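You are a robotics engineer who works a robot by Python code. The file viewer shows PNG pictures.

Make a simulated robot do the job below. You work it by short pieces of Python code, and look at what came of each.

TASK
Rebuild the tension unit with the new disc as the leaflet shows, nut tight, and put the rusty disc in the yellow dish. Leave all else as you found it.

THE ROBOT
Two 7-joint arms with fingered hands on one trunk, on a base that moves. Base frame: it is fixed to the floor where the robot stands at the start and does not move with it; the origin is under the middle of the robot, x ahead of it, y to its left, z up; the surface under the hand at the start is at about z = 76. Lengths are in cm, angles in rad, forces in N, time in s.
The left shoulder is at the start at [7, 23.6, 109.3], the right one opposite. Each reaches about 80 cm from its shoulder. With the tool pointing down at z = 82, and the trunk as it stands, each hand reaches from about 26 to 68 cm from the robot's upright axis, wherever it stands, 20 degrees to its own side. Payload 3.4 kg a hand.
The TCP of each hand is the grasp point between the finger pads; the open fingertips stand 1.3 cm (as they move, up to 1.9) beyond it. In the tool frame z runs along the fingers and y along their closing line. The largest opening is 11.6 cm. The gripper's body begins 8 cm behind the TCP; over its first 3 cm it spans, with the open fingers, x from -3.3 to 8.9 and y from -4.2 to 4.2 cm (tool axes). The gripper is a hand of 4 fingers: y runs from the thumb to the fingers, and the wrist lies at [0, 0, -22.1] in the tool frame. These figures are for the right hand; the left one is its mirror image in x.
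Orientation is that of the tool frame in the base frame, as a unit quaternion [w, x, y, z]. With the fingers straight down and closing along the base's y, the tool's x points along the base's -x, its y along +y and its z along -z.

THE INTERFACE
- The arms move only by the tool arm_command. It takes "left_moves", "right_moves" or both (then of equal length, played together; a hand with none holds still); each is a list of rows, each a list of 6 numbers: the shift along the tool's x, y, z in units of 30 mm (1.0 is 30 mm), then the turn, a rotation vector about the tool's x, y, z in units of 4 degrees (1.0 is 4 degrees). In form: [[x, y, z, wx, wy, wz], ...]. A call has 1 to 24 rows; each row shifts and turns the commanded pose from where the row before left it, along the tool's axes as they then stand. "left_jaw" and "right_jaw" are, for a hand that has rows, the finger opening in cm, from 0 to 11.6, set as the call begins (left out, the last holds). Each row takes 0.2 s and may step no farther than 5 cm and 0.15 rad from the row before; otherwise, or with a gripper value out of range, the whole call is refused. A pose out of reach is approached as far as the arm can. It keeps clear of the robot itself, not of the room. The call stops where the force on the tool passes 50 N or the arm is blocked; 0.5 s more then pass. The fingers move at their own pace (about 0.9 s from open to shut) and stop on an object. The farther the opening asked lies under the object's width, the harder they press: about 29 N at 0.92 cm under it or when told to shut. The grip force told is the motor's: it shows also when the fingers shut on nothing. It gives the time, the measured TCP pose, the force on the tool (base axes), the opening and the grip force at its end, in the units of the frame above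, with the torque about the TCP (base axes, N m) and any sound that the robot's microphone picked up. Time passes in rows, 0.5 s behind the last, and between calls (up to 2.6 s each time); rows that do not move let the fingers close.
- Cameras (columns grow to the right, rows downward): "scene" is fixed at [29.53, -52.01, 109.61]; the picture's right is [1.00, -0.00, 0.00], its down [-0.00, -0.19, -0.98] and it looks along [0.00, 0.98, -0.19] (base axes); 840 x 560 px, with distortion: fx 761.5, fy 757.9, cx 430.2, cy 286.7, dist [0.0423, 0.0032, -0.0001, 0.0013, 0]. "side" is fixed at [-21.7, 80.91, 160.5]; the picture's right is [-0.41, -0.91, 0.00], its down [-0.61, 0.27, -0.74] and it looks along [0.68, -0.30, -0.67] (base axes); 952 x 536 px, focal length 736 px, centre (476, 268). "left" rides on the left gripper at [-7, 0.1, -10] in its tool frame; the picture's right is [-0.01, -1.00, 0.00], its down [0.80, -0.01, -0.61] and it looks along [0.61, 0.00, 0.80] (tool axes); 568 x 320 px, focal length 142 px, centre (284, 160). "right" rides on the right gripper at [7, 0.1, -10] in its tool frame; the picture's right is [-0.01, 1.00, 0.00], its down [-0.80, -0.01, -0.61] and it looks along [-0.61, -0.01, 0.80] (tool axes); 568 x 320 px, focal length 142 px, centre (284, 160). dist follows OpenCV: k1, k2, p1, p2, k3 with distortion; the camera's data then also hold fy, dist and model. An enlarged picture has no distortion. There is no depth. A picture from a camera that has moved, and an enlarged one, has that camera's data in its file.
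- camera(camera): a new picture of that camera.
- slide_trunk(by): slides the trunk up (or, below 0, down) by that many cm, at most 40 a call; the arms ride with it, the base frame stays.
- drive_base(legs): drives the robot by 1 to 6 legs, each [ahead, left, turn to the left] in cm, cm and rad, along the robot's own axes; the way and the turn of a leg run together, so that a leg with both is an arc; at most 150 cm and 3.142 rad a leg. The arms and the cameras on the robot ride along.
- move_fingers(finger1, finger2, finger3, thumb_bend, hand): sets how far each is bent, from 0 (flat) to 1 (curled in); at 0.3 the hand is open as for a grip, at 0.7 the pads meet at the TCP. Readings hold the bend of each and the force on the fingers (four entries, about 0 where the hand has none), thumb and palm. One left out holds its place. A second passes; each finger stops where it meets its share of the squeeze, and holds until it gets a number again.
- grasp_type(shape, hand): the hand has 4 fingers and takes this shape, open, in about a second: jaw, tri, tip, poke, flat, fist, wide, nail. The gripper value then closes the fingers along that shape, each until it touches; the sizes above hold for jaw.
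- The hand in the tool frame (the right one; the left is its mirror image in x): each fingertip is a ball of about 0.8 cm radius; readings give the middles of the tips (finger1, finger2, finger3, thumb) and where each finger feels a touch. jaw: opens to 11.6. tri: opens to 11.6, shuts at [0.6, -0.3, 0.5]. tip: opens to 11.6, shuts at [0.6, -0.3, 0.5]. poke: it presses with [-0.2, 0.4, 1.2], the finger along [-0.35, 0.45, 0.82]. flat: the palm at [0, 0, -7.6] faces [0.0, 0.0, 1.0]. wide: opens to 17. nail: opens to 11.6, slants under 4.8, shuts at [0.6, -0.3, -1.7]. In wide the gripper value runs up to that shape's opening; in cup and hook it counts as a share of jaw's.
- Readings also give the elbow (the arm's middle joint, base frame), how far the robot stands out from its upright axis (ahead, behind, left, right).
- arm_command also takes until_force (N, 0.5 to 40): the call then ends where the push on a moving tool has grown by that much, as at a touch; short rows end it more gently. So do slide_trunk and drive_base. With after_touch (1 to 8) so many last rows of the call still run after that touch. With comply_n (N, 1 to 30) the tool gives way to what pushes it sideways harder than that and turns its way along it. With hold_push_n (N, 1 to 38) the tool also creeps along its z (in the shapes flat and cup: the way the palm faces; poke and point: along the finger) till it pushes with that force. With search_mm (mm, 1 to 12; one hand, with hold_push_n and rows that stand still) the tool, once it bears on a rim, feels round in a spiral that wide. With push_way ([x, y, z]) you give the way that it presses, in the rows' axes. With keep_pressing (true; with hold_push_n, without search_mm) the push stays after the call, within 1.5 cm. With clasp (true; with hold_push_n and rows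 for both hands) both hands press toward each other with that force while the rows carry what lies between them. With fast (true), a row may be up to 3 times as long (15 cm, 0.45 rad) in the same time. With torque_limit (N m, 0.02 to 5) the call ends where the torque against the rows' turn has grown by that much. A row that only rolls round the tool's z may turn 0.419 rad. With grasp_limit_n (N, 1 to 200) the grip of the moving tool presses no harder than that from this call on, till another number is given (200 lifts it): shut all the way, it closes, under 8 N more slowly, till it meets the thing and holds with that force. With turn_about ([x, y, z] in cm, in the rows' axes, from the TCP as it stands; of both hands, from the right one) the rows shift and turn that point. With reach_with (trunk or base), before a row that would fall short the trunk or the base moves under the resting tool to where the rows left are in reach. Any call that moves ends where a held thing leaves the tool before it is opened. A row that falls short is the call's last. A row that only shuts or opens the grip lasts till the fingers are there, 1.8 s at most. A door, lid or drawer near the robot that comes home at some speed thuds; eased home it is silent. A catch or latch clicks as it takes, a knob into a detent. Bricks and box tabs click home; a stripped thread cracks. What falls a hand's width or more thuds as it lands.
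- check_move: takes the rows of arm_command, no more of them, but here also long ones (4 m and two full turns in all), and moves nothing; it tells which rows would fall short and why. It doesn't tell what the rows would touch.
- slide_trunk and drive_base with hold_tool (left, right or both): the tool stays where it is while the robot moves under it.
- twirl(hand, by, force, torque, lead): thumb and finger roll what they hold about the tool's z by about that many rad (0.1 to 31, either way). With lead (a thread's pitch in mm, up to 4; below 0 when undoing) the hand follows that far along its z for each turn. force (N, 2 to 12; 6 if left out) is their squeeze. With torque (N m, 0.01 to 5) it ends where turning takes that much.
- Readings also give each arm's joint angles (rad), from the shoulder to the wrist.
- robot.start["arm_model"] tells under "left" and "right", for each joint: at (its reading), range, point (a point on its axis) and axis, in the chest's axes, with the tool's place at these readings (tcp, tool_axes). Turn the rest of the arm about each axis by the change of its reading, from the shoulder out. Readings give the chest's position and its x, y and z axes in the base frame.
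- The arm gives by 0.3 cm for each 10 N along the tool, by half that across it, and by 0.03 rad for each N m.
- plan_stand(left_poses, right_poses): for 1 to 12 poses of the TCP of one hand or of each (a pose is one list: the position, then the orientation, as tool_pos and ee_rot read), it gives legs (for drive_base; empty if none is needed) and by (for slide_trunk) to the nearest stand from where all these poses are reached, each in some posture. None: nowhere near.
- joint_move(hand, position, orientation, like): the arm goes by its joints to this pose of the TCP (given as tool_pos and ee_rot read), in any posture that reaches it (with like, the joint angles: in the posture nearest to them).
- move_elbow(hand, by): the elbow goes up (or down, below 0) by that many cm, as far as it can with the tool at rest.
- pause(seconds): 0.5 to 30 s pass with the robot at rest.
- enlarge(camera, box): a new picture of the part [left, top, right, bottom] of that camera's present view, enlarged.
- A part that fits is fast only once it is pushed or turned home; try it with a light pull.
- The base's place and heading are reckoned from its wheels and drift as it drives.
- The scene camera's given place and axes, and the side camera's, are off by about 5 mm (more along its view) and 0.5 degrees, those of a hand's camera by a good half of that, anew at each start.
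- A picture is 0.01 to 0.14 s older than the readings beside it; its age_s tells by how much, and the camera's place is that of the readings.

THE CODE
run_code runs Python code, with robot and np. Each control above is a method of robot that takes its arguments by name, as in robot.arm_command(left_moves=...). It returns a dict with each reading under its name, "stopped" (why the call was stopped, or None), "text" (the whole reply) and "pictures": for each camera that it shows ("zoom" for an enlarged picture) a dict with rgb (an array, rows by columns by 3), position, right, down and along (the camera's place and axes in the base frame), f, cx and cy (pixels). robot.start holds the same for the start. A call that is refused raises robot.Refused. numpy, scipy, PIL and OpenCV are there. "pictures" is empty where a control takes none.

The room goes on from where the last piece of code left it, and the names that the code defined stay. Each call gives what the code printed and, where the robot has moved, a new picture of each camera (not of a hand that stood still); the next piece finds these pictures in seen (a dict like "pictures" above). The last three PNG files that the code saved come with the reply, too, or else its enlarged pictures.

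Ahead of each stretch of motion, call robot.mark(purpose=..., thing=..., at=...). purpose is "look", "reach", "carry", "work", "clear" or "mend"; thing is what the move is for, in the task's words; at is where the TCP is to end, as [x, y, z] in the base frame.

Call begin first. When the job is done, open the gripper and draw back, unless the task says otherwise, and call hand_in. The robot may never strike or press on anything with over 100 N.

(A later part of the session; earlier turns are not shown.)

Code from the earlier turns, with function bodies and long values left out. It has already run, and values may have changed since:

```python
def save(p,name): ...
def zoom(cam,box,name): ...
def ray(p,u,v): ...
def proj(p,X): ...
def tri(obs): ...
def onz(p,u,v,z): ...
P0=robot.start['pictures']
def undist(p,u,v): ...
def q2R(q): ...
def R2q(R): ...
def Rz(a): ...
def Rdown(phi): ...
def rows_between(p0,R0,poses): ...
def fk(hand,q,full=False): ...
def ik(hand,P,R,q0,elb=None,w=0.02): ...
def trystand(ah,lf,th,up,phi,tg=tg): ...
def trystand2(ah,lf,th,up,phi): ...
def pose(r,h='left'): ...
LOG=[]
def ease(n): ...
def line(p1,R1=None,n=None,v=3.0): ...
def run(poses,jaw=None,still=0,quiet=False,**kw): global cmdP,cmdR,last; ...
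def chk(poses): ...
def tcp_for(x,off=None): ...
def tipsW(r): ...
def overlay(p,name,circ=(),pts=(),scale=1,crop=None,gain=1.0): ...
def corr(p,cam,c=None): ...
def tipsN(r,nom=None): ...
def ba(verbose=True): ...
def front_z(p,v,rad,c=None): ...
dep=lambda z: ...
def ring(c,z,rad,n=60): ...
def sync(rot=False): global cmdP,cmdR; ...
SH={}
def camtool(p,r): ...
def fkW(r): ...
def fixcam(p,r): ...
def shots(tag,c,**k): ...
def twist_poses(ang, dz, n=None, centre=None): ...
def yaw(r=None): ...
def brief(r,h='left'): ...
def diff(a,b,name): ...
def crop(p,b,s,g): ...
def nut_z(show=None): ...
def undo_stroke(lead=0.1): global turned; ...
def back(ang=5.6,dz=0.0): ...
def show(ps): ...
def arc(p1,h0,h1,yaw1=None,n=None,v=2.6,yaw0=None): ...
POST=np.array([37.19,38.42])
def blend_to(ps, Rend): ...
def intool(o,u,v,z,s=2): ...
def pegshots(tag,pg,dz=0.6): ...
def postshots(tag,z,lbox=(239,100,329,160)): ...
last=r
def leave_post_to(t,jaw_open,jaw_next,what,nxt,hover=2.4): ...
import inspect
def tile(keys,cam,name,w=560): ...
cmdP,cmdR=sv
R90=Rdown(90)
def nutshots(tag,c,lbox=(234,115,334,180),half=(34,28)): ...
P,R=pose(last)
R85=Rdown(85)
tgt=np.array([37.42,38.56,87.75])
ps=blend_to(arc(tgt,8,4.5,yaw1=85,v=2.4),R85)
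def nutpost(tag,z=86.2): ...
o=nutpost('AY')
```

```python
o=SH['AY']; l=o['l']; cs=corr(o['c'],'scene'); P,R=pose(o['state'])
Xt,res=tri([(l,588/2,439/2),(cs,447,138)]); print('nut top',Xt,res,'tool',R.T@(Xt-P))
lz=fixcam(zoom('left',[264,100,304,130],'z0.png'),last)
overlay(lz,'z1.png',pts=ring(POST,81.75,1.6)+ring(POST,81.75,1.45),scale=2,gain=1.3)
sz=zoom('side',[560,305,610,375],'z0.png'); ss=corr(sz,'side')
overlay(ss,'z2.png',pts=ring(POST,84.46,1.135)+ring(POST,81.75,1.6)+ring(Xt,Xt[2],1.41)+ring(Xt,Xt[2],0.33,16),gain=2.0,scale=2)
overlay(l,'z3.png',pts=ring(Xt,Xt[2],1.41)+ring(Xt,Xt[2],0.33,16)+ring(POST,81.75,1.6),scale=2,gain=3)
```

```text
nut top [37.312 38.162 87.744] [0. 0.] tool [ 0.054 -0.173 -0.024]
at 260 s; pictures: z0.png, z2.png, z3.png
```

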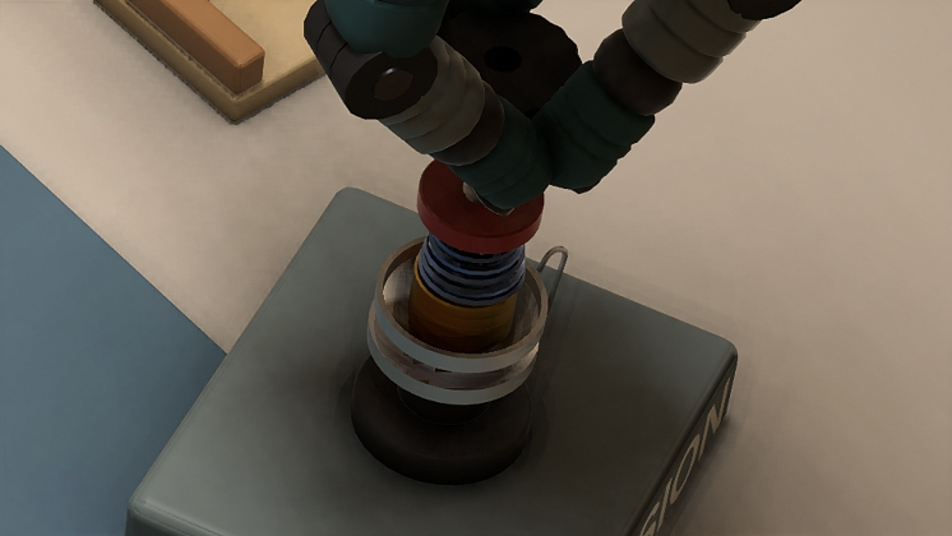

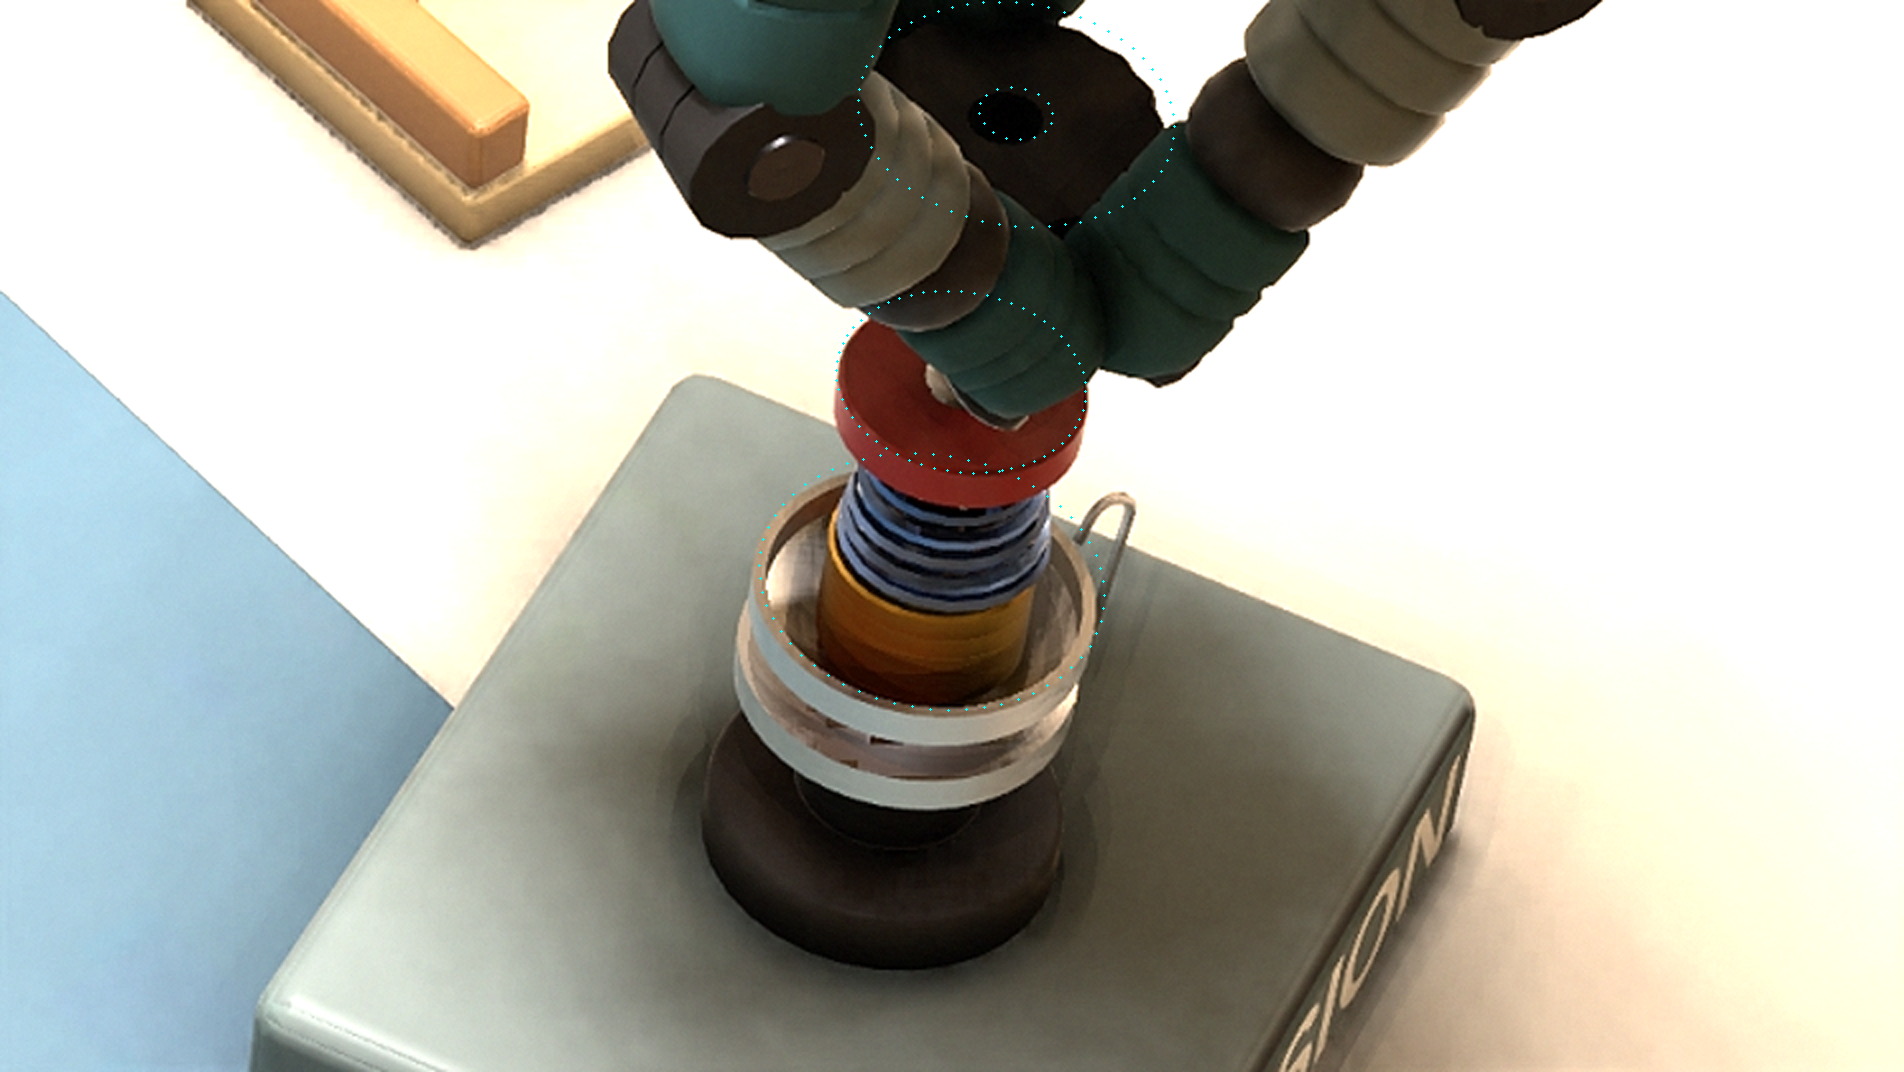

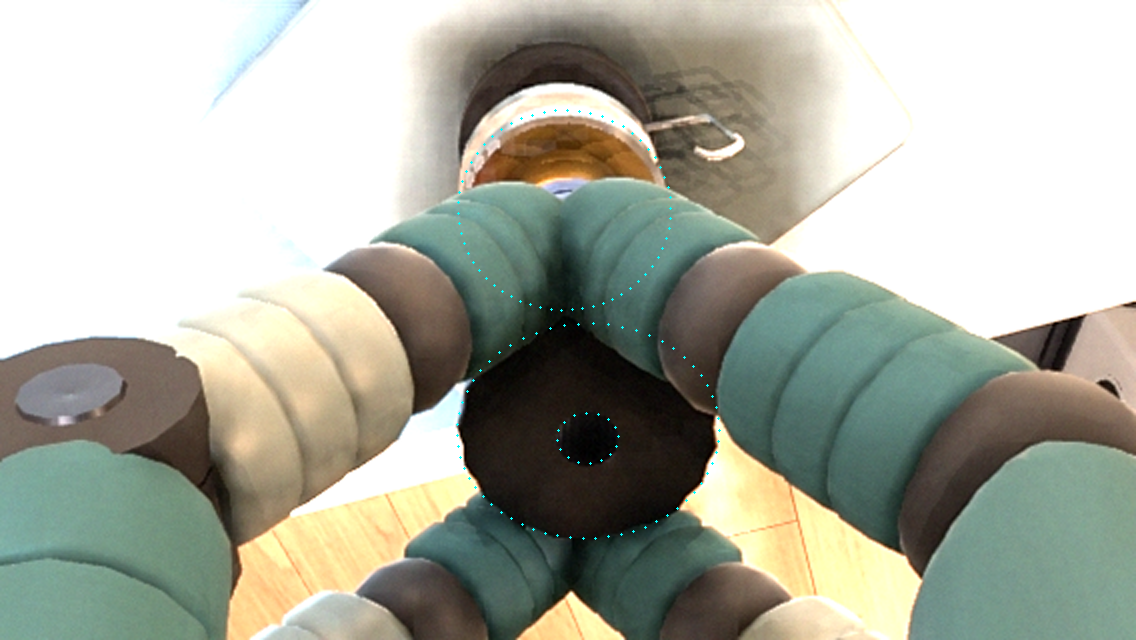

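```python
x,y=cmdP[0]-0.08,cmdP[1]+0.16
r=run([(np.array([x+0.02,y-0.04,87.45]),R85),(np.array([x,y,87.12]),R85)],until_force=2)
o=nutpost('AZ'); l=o['l']; cs=corr(o['c'],'scene')
sz=zoom('side',[570,312,600,352],'z0.png'); ss=corr(sz,'side'); o['s']=sz
overlay(ss,'z3.png',pts=ring(POST,84.46,1.135)+ring(POST,81.75,1.6)+ring(POST,87.11,1.41)+ring(POST,87.11,0.33,16),gain=2.4)
overlay(l,'z1.png',pts=ring(POST,87.11,1.41)+ring(POST,87.11,0.33,16)+ring(POST,81.75,1.6),scale=2,gain=2.6)
overlay(cs,'z2.png',pts=[np.array([POST[0],POST[1],h]) for h in np.arange(80,89,0.2)],gain=2.2)
```

```text
t 260.9 stop None | P [37.23 38.35 86.85] cmd-P [0.11 0.37 0.27] yaw 85.2 rot err [-0.002  0.     0.003] zax [-0.    -0.002] F [-0.9, 0.5, -0.5] T [-0.01, 0.02, -0.01] w 0.0 gf 10.1
   tips [[-1.97, 0.62, 0.52], [1.93, 0.52, 0.31], [1.97, -0.65, 0.33], [-1.93, -0.54, 0.4]] ff [0.1, 0.1, 0.1, 0.0, 0.0, 0.1] touch None 
   q [-0.867, 0.623, 0.92, 2.14, 1.007, -1.717, 1.429] chest z 121.19
at 261 s; pictures: scene, left, side, z3.png, z1.png, z2.png
```

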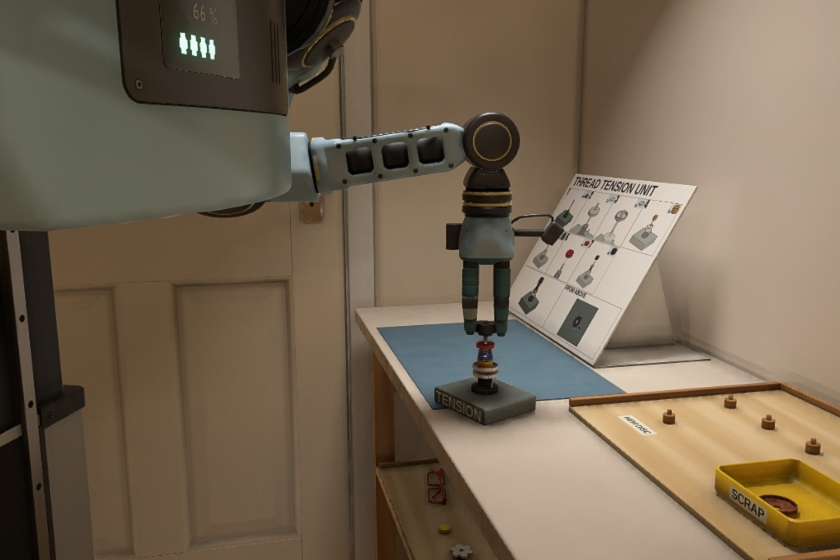

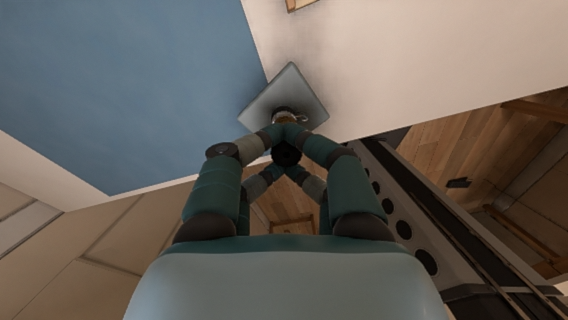

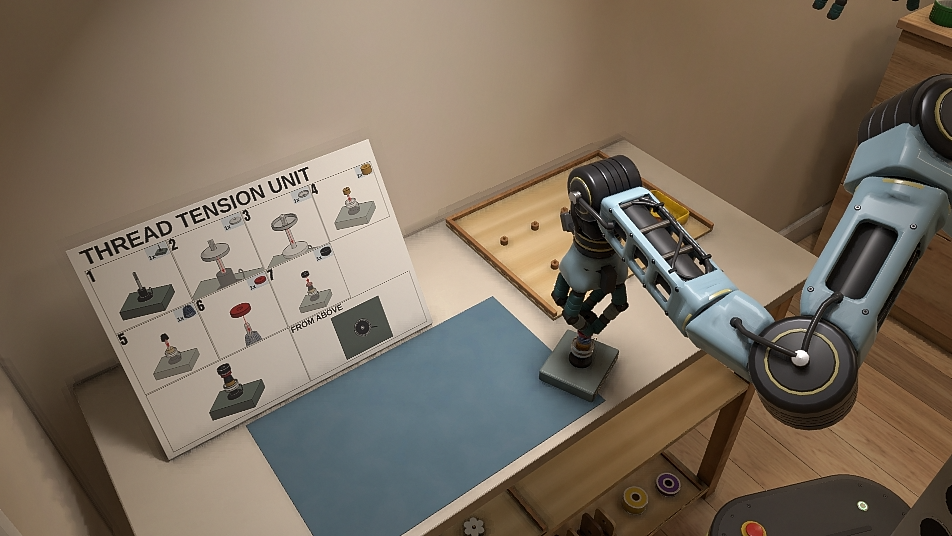

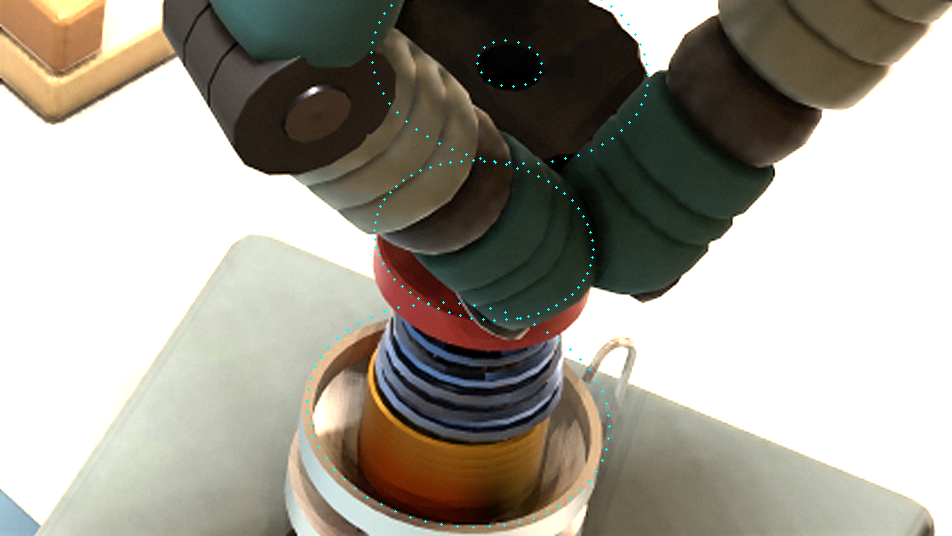

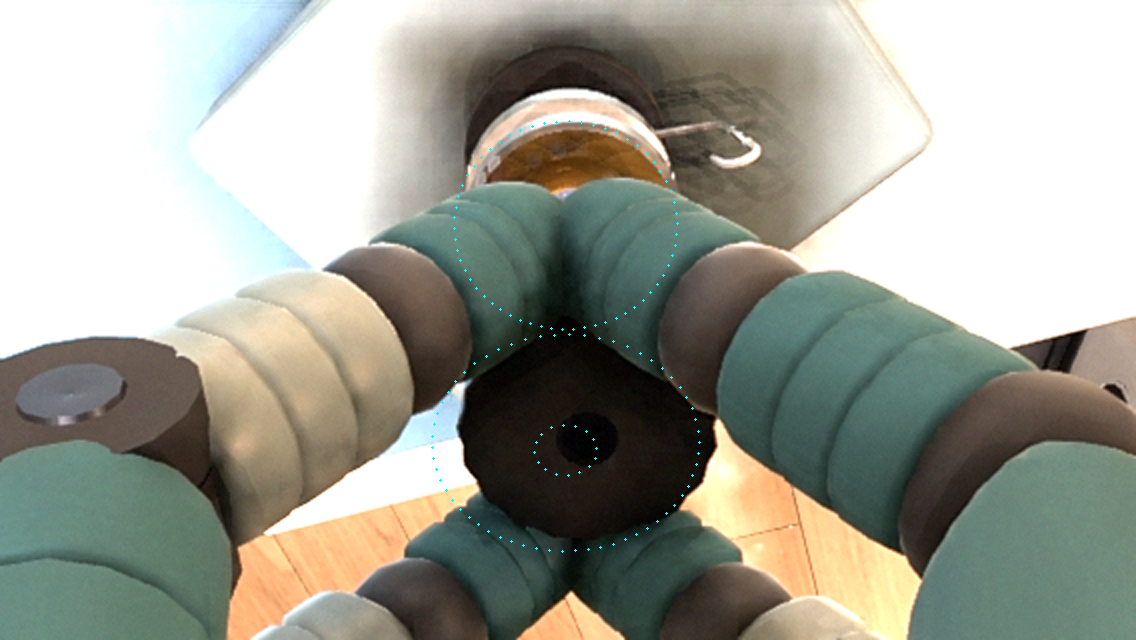

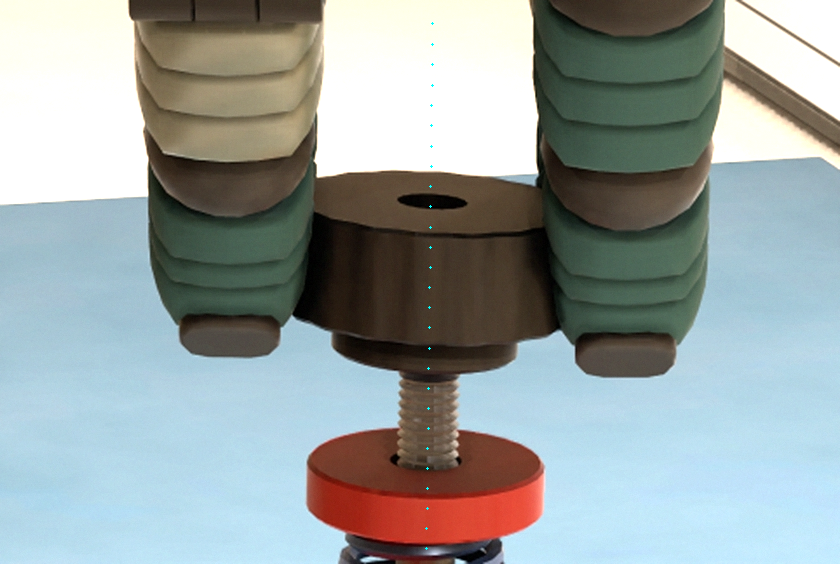

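```python
x,y=cmdP[0]+0.04,cmdP[1]+0.04
r=run([(np.array([x,y,z]),R85) for z in (87.0,86.85,86.68,86.52,86.38)],until_force=2.5)
o=nutpost('BA'); l=o['l']; cs=corr(o['c'],'scene'); print(nut_z())
sz=zoom('side',[570,312,600,352],'z0.png'); ss=corr(sz,'side'); o['s']=sz
overlay(ss,'z3.png',pts=ring(POST,84.46,1.135)+ring(POST,81.75,1.6)+ring(POST,86.4,1.41)+ring(POST,86.4,0.33,16),gain=2.4)
overlay(l,'z1.png',pts=ring(POST,86.4,1.41)+ring(POST,86.4,0.33,16)+ring(POST,81.75,1.6),scale=2,gain=2.6)
overlay(cs,'z2.png',pts=[np.array([POST[0],POST[1],h]) for h in np.arange(80,89,0.2)],gain=2.2)
```

```text
t 262.4 stop None | P [37.19 38.59 86.45] cmd-P [ 0.19  0.17 -0.07] yaw 85.0 rot err [-0.004  0.    -0.001] zax [-0.    -0.004] F [-1.0, -1.1, 0.8] T [0.0, 0.0, -0.01] w 0.0 gf 7.4
   tips [[-1.97, 0.62, 0.52], [1.93, 0.52, 0.31], [1.94, -0.64, 0.31], [-1.93, -0.54, 0.4]] ff [0.1, 0.1, 0.1, 0.1, 0.0, 0.0] touch None 
   q [-0.864, 0.621, 0.901, 2.124, 0.995, -1.698, 1.422] chest z 121.18
(np.float64(86.375), np.float32(5.36))
at 262 s; pictures: scene, left, side, z3.png, z1.png, z2.png
```

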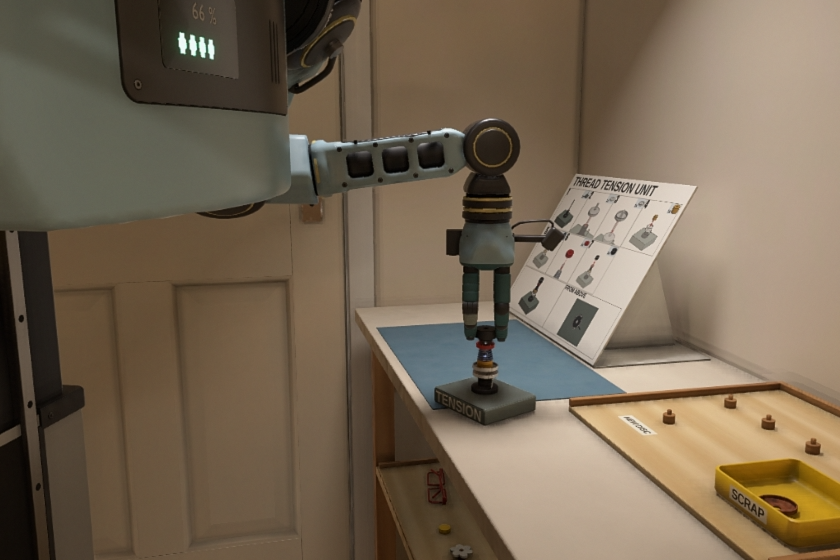

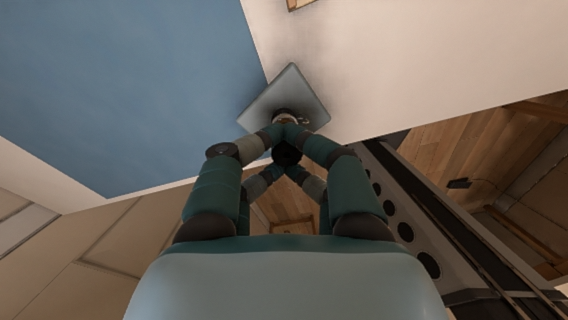

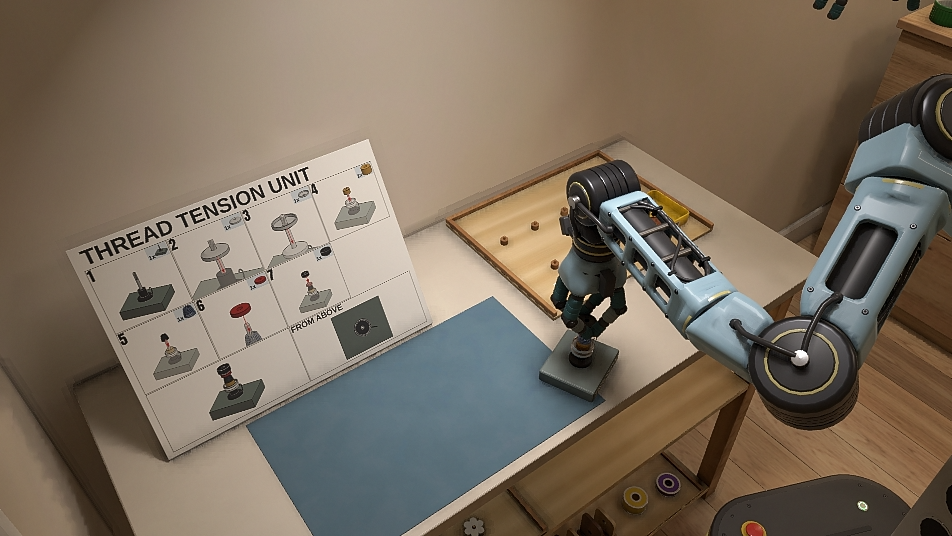

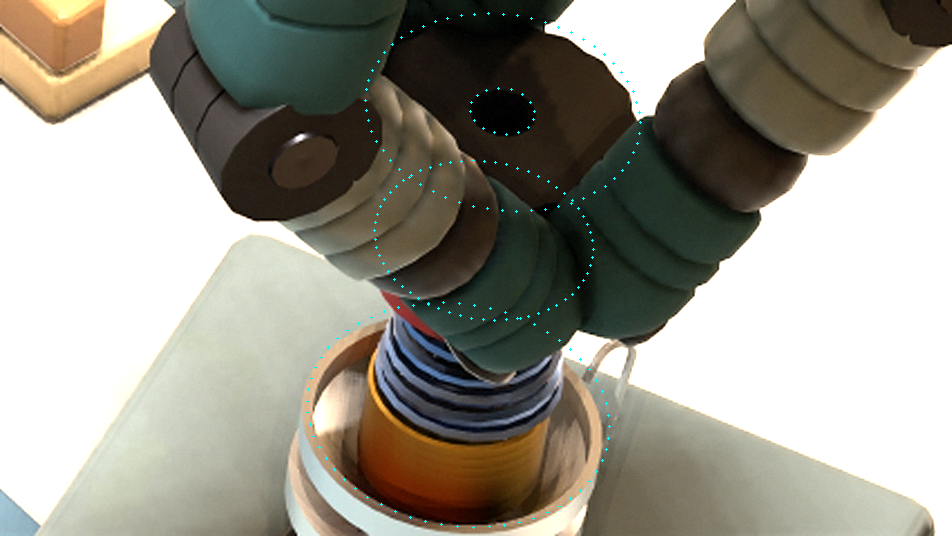

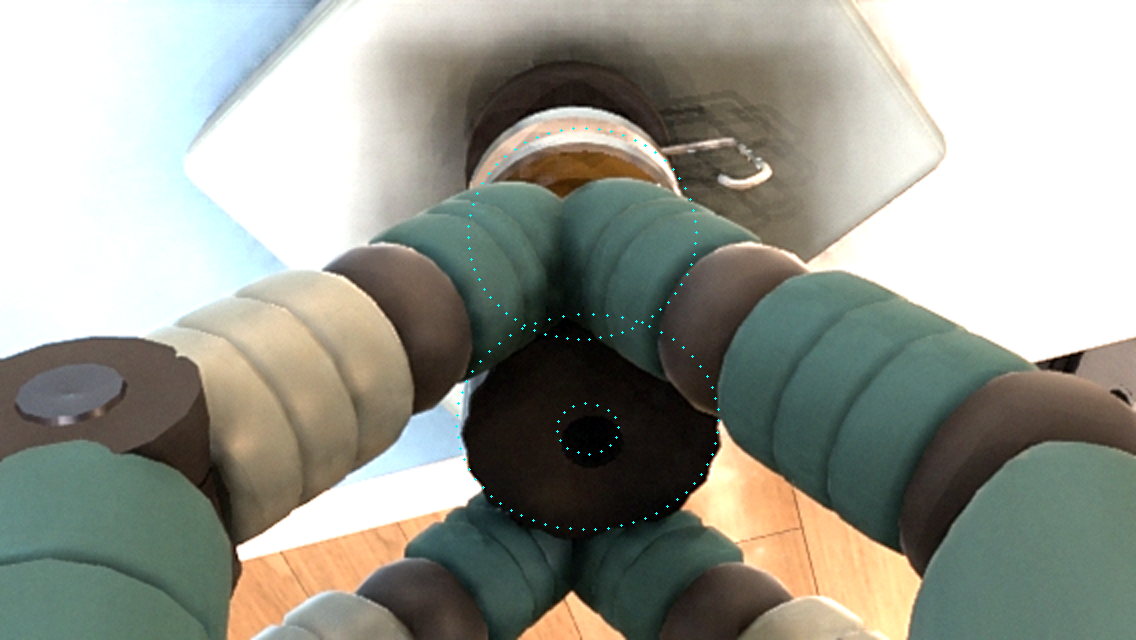

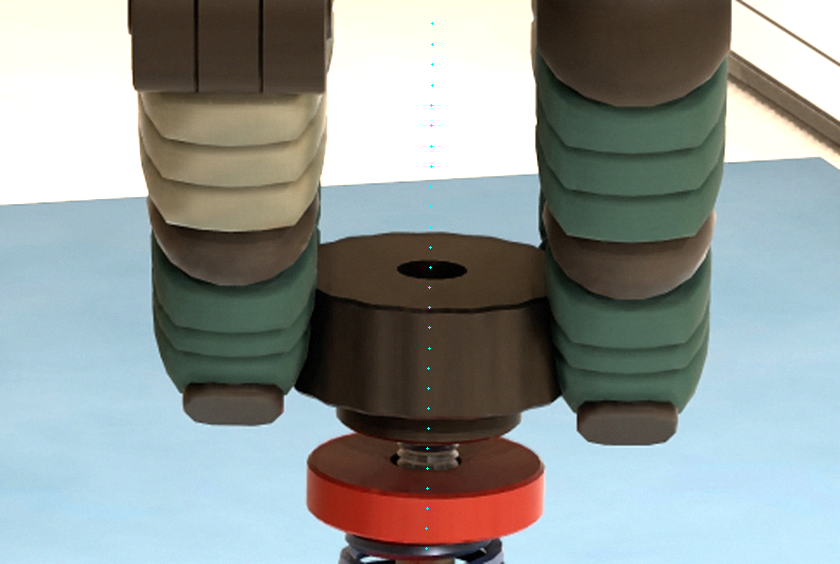

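```python
ref_now=zoom('scene',[425,315,545,430],'z0.png'); ref_side=zoom('side',[530,315,630,410],'z0.png')
off=np.array([0.05,-0.18,0.0]); ang=np.radians(235); dz=0.10; n=13
t=np.arange(0,n+1)/n; s=0.55*t+0.45*(1-np.cos(np.pi*t))/2; ds=np.diff(s)
rows=[[0,0,float(dz*k/3),0,0,float(np.degrees(ang*k)/4)] for k in ds]
print(max(ds)*ang)
robot.mark(purpose="work",thing="nut",at=[37.22,38.4,86.3])
try:
    r=robot.arm_command(left_moves=rows,turn_about=[float(v) for v in off],torque_limit=0.2)
    last=r; LOG.append(r)
    ax=cmdP+cmdR@off; cmdR=Rz(-ang)@cmdR; cmdP=ax-cmdR@off-[0,0,dz]; print('axis cmd',ax)
    brief(r)
    o=nutpost('BB',85.6); print(nut_z())
    diff(ref_now,zoom('scene',[425,315,545,430],'z0.png'),'z3.png')
except robot.Refused as e: print('refused',e)
```

```text
0.39599882961933536
axis cmd [37.315 38.585 86.38 ]
t 265.6 stop None | P [37.   38.33 86.14] cmd-P [0.134 0.208 0.14 ] yaw -149.8 rot err [-0.003  0.004  0.003] zax [-0.004 -0.002] F [2.6, -0.9, 1.7] T [-0.01, 0.02, 0.0] w 0.0 gf 10.0
   tips [[-1.97, 0.62, 0.52], [1.93, 0.52, 0.31], [1.94, -0.64, 0.31], [-1.93, -0.54, 0.4]] ff [0.1, 0.0, 0.1, 0.0, 0.0, 0.0] touch None 
   q [-0.96, 0.665, 0.908, 2.138, 1.045, -1.623, -2.632] chest z 121.2
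(np.float64(85.995), np.float32(1.23))
at 266 s; pictures: scene, left, side, z2.png, z0.png, z3.png
```

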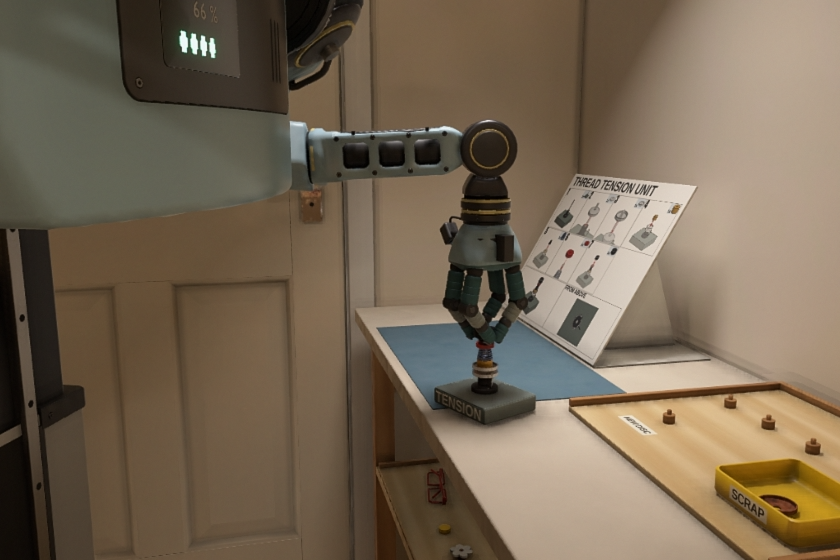

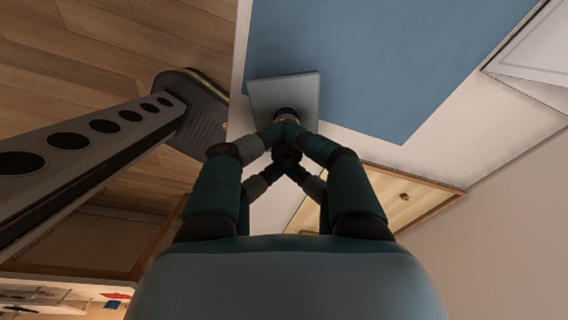

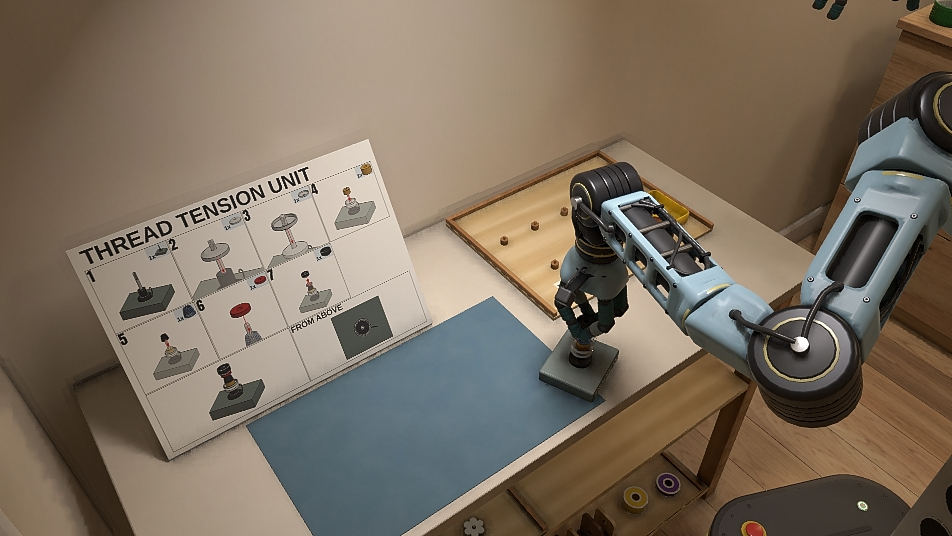

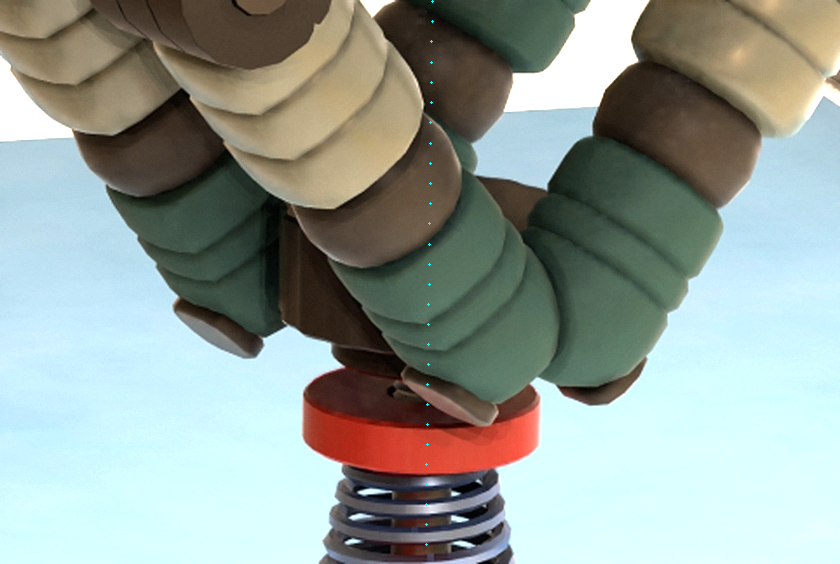

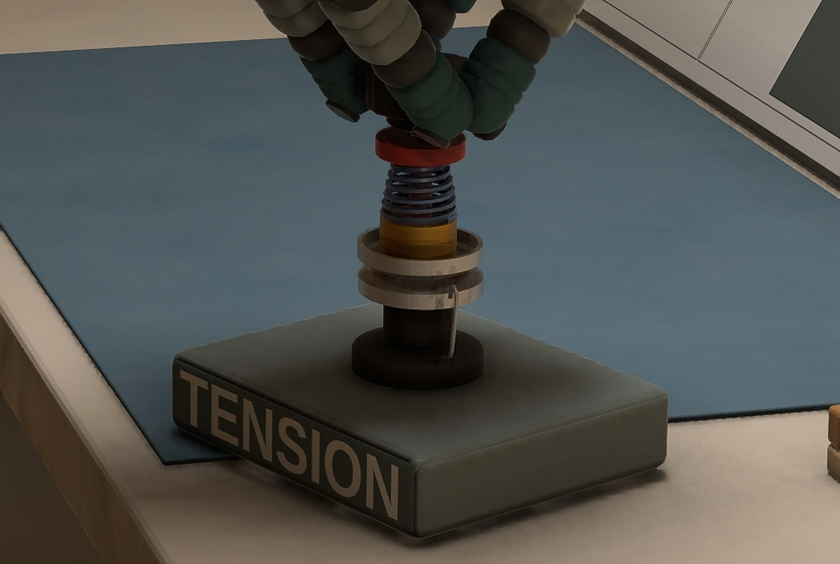

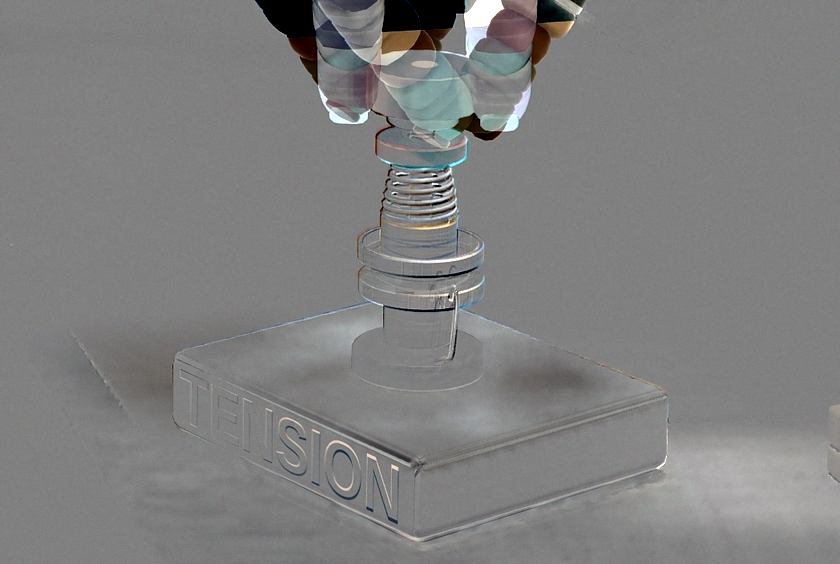

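```python
for k,v in list(globals().items()):
    if isinstance(v,(np.ndarray,list,tuple)) and len(np.shape(v) if not isinstance(v,(list,tuple)) else (1,))==1:
        try:
            a=np.array(v,float)
            if a.size in (2,3) and 36<a.ravel()[0]<38.5: print(k,a)
        except Exception: pass
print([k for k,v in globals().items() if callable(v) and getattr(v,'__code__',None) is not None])
for rr in LOG:
    if 12<rr['clock']<80: print(rr['clock'],rr['left_tool_pos'],round(yaw(rr)),rr['left_wrist_force'],rr['left_wrist_torque'],rr['left_grip_width'])
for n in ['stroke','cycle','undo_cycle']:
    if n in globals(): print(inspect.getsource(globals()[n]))
```

```text
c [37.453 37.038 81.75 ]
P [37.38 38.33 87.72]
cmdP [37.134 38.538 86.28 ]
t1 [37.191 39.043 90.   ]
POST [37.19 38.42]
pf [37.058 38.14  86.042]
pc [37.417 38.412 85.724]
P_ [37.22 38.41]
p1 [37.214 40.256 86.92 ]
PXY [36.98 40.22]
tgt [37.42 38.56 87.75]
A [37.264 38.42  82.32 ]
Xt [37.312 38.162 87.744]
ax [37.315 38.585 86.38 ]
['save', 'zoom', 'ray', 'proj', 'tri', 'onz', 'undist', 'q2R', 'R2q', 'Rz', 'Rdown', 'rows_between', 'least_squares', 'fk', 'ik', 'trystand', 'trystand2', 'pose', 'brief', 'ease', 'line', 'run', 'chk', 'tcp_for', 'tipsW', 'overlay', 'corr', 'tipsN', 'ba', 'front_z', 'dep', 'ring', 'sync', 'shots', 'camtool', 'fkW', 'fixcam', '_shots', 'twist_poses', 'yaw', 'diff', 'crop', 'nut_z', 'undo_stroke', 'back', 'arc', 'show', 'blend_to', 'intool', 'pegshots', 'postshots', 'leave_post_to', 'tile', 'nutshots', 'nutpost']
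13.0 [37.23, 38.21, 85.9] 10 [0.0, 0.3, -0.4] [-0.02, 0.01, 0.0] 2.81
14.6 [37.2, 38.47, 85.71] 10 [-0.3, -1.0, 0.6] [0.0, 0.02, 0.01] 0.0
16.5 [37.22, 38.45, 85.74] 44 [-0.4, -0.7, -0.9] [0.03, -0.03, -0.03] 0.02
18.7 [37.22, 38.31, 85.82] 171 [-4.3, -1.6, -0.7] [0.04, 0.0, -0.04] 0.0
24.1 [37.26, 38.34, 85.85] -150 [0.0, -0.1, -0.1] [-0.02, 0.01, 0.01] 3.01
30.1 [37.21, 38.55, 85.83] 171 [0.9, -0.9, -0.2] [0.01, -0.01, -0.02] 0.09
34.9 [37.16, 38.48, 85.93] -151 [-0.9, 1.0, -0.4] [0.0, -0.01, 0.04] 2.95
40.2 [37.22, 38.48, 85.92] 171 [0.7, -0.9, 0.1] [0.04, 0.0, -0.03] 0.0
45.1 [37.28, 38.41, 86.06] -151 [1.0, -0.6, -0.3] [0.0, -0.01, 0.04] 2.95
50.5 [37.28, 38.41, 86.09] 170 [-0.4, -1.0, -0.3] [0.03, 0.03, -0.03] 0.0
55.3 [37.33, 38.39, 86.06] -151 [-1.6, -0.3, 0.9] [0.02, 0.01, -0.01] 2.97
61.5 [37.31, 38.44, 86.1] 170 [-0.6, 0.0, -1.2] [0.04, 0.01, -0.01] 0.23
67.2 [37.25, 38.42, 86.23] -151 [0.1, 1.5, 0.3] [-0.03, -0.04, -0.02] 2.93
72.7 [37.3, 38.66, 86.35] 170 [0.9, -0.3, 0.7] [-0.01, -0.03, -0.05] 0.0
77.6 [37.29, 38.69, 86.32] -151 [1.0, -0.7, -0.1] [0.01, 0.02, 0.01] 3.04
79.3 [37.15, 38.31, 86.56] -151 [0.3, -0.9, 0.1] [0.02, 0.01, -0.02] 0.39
at 266 s; pictures: none, as the robot has not moved
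```

```python
CEN=np.array([37.35,38.56])
def wind_back(ang=np.radians(320),recentre=None):
    global cmdP
    pre=[(cmdP,cmdR)]
    sv=cmdP.copy()
    if recentre is not None:
        cmdP=np.array([recentre[0],recentre[1],cmdP[2]]); pre.append((cmdP,cmdR))
    ps=twist_poses(-ang,0,n=int(np.ceil(ang/0.33))); cmdP=sv
    r=run(pre+ps,jaw=2.9,quiet=True)
    print('back',r['stopped'],r['left_tool_pos'],'yaw',round(yaw(r),1),'q7',r['left_joint angles'][6],'F',r['left_wrist_force'],'ff',r['left_finger forces']); return r
robot.mark(purpose="work",thing="nut",at=[37.22,38.4,86.2])
r=wind_back(recentre=CEN)
print(nut_z('z3.png'))
o=nutpost('BC',85.6)
```

```text
back None [37.2, 38.4, 86.16] yaw 170.2 q7 2.731 F [0.0, 0.7, -0.3] ff [0.0, 0.0, 0.1, 0.0, 0.1, 0.1]
(np.float64(86.31), np.float32(5.5))
at 271 s; pictures: scene, left, side, z1.png, z0.png, z2.png
```

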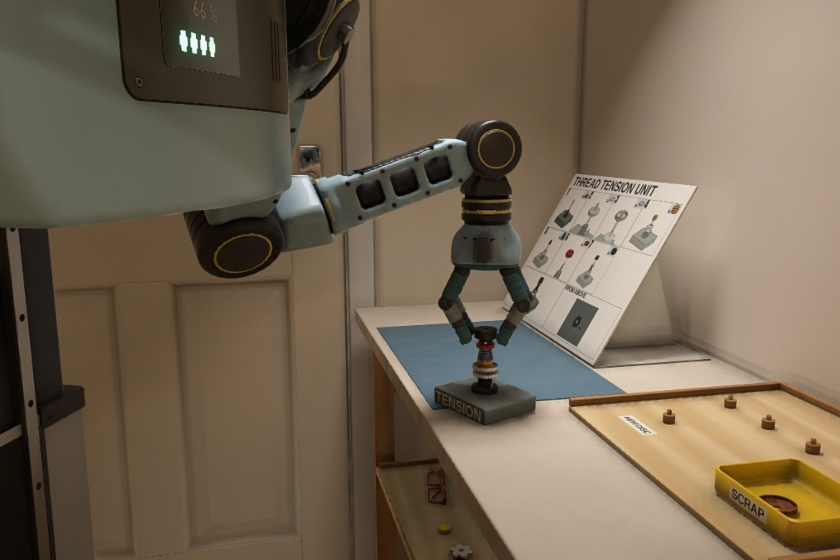

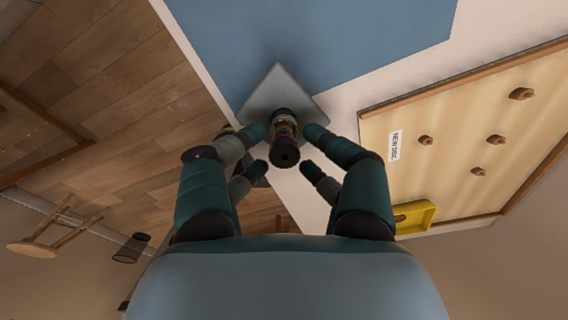

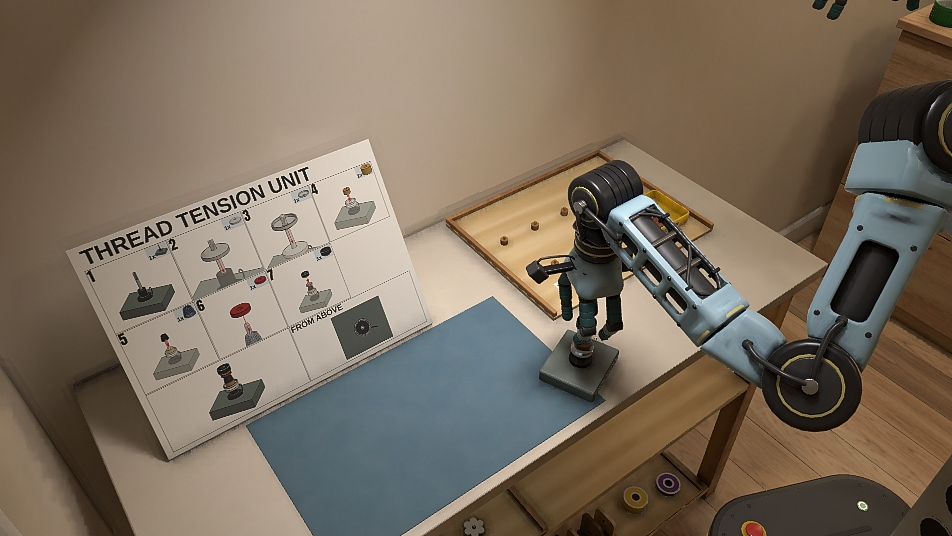

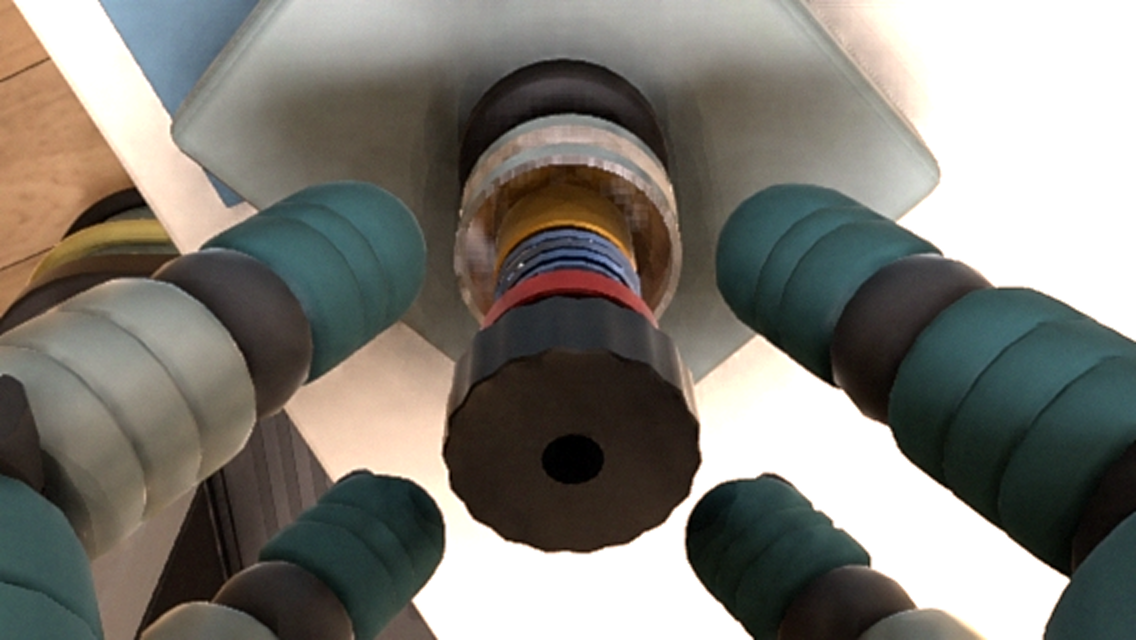

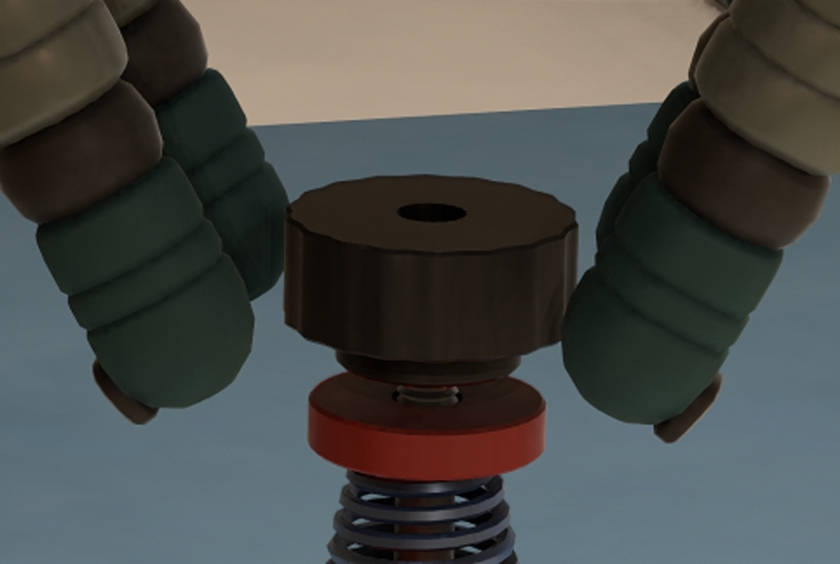

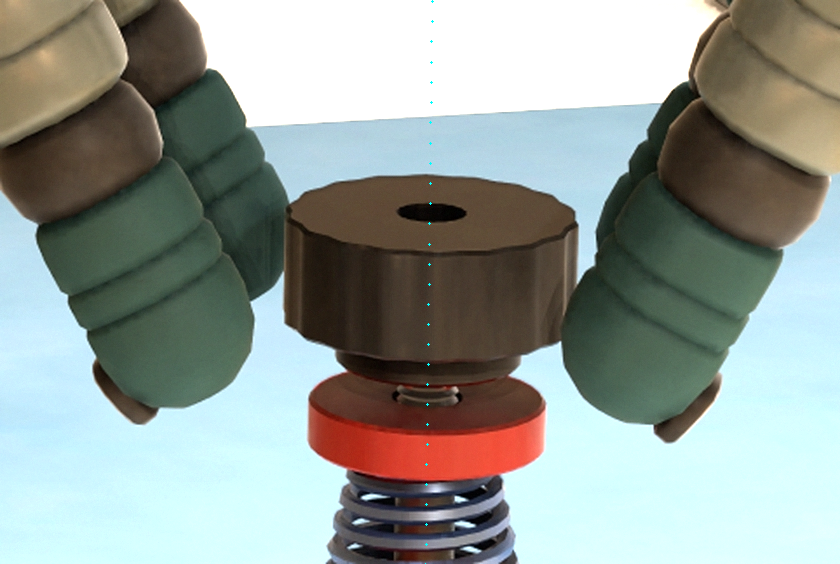

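```python
def do_stroke(ang=5.585,tl=0.15,n=17,**kw):
    r=run([(cmdP,cmdR)]*3+twist_poses(ang,-0.1*ang/6.283,n=n),jaw=0,torque_limit=tl,quiet=True,**kw)
    print('turn',r['stopped'],r['left_tool_pos'],'yaw',round(yaw(r),1),'F',r['left_wrist_force'],'T',r['left_wrist_torque'],'gf',r['left_grip_force'],'ff',r['left_finger forces'],'tips y',[t[1] for t in r['left_fingertips']],[l for l in r['text'].split('\n') if 'sound' in l or 'heard' in l])
    return r
for i in range(2):
    r=do_stroke()
    if r['stopped']: print(r['text']); break
    r=wind_back(5.585); print('nut top',nut_z())
    if r['stopped']: break
o=nutpost('BD',85.6)
diff(ref_now,zoom('scene',[425,315,545,430],'z0.png'),'z3.png')
```

```text
turn None [37.24, 38.39, 85.97] yaw -150.1 F [-2.4, -1.4, 0.3] T [0.03, 0.03, 0.07] gf 9.1 ff [0.1, 0.1, 0.1, 0.0, 0.0, 0.0] tips y [0.74, 0.56, -0.74, -0.45] []
back None [37.26, 38.56, 85.94] yaw 170.3 q7 2.77 F [0.7, -0.1, 1.1] ff [0.0, 0.0, 0.0, 0.1, 0.0, 0.1]
nut top (np.float64(86.22), np.float32(5.58))
turn None [37.2, 38.38, 85.89] yaw -150.0 F [-0.7, -1.8, 0.7] T [0.02, 0.0, 0.04] gf 9.7 ff [0.0, 10.6, 0.1, 0.1, 0.0, 0.0] tips y [0.68, 0.61, -0.69, -0.52] []
back None [37.21, 38.19, 86.03] yaw 170.3 q7 2.745 F [0.0, 0.6, 0.5] ff [0.1, 0.1, 0.0, 0.0, 0.0, 0.0]
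nut top (np.float64(86.135), np.float32(5.73))
at 291 s; pictures: scene, side, z2.png, z0.png, z3.png
```

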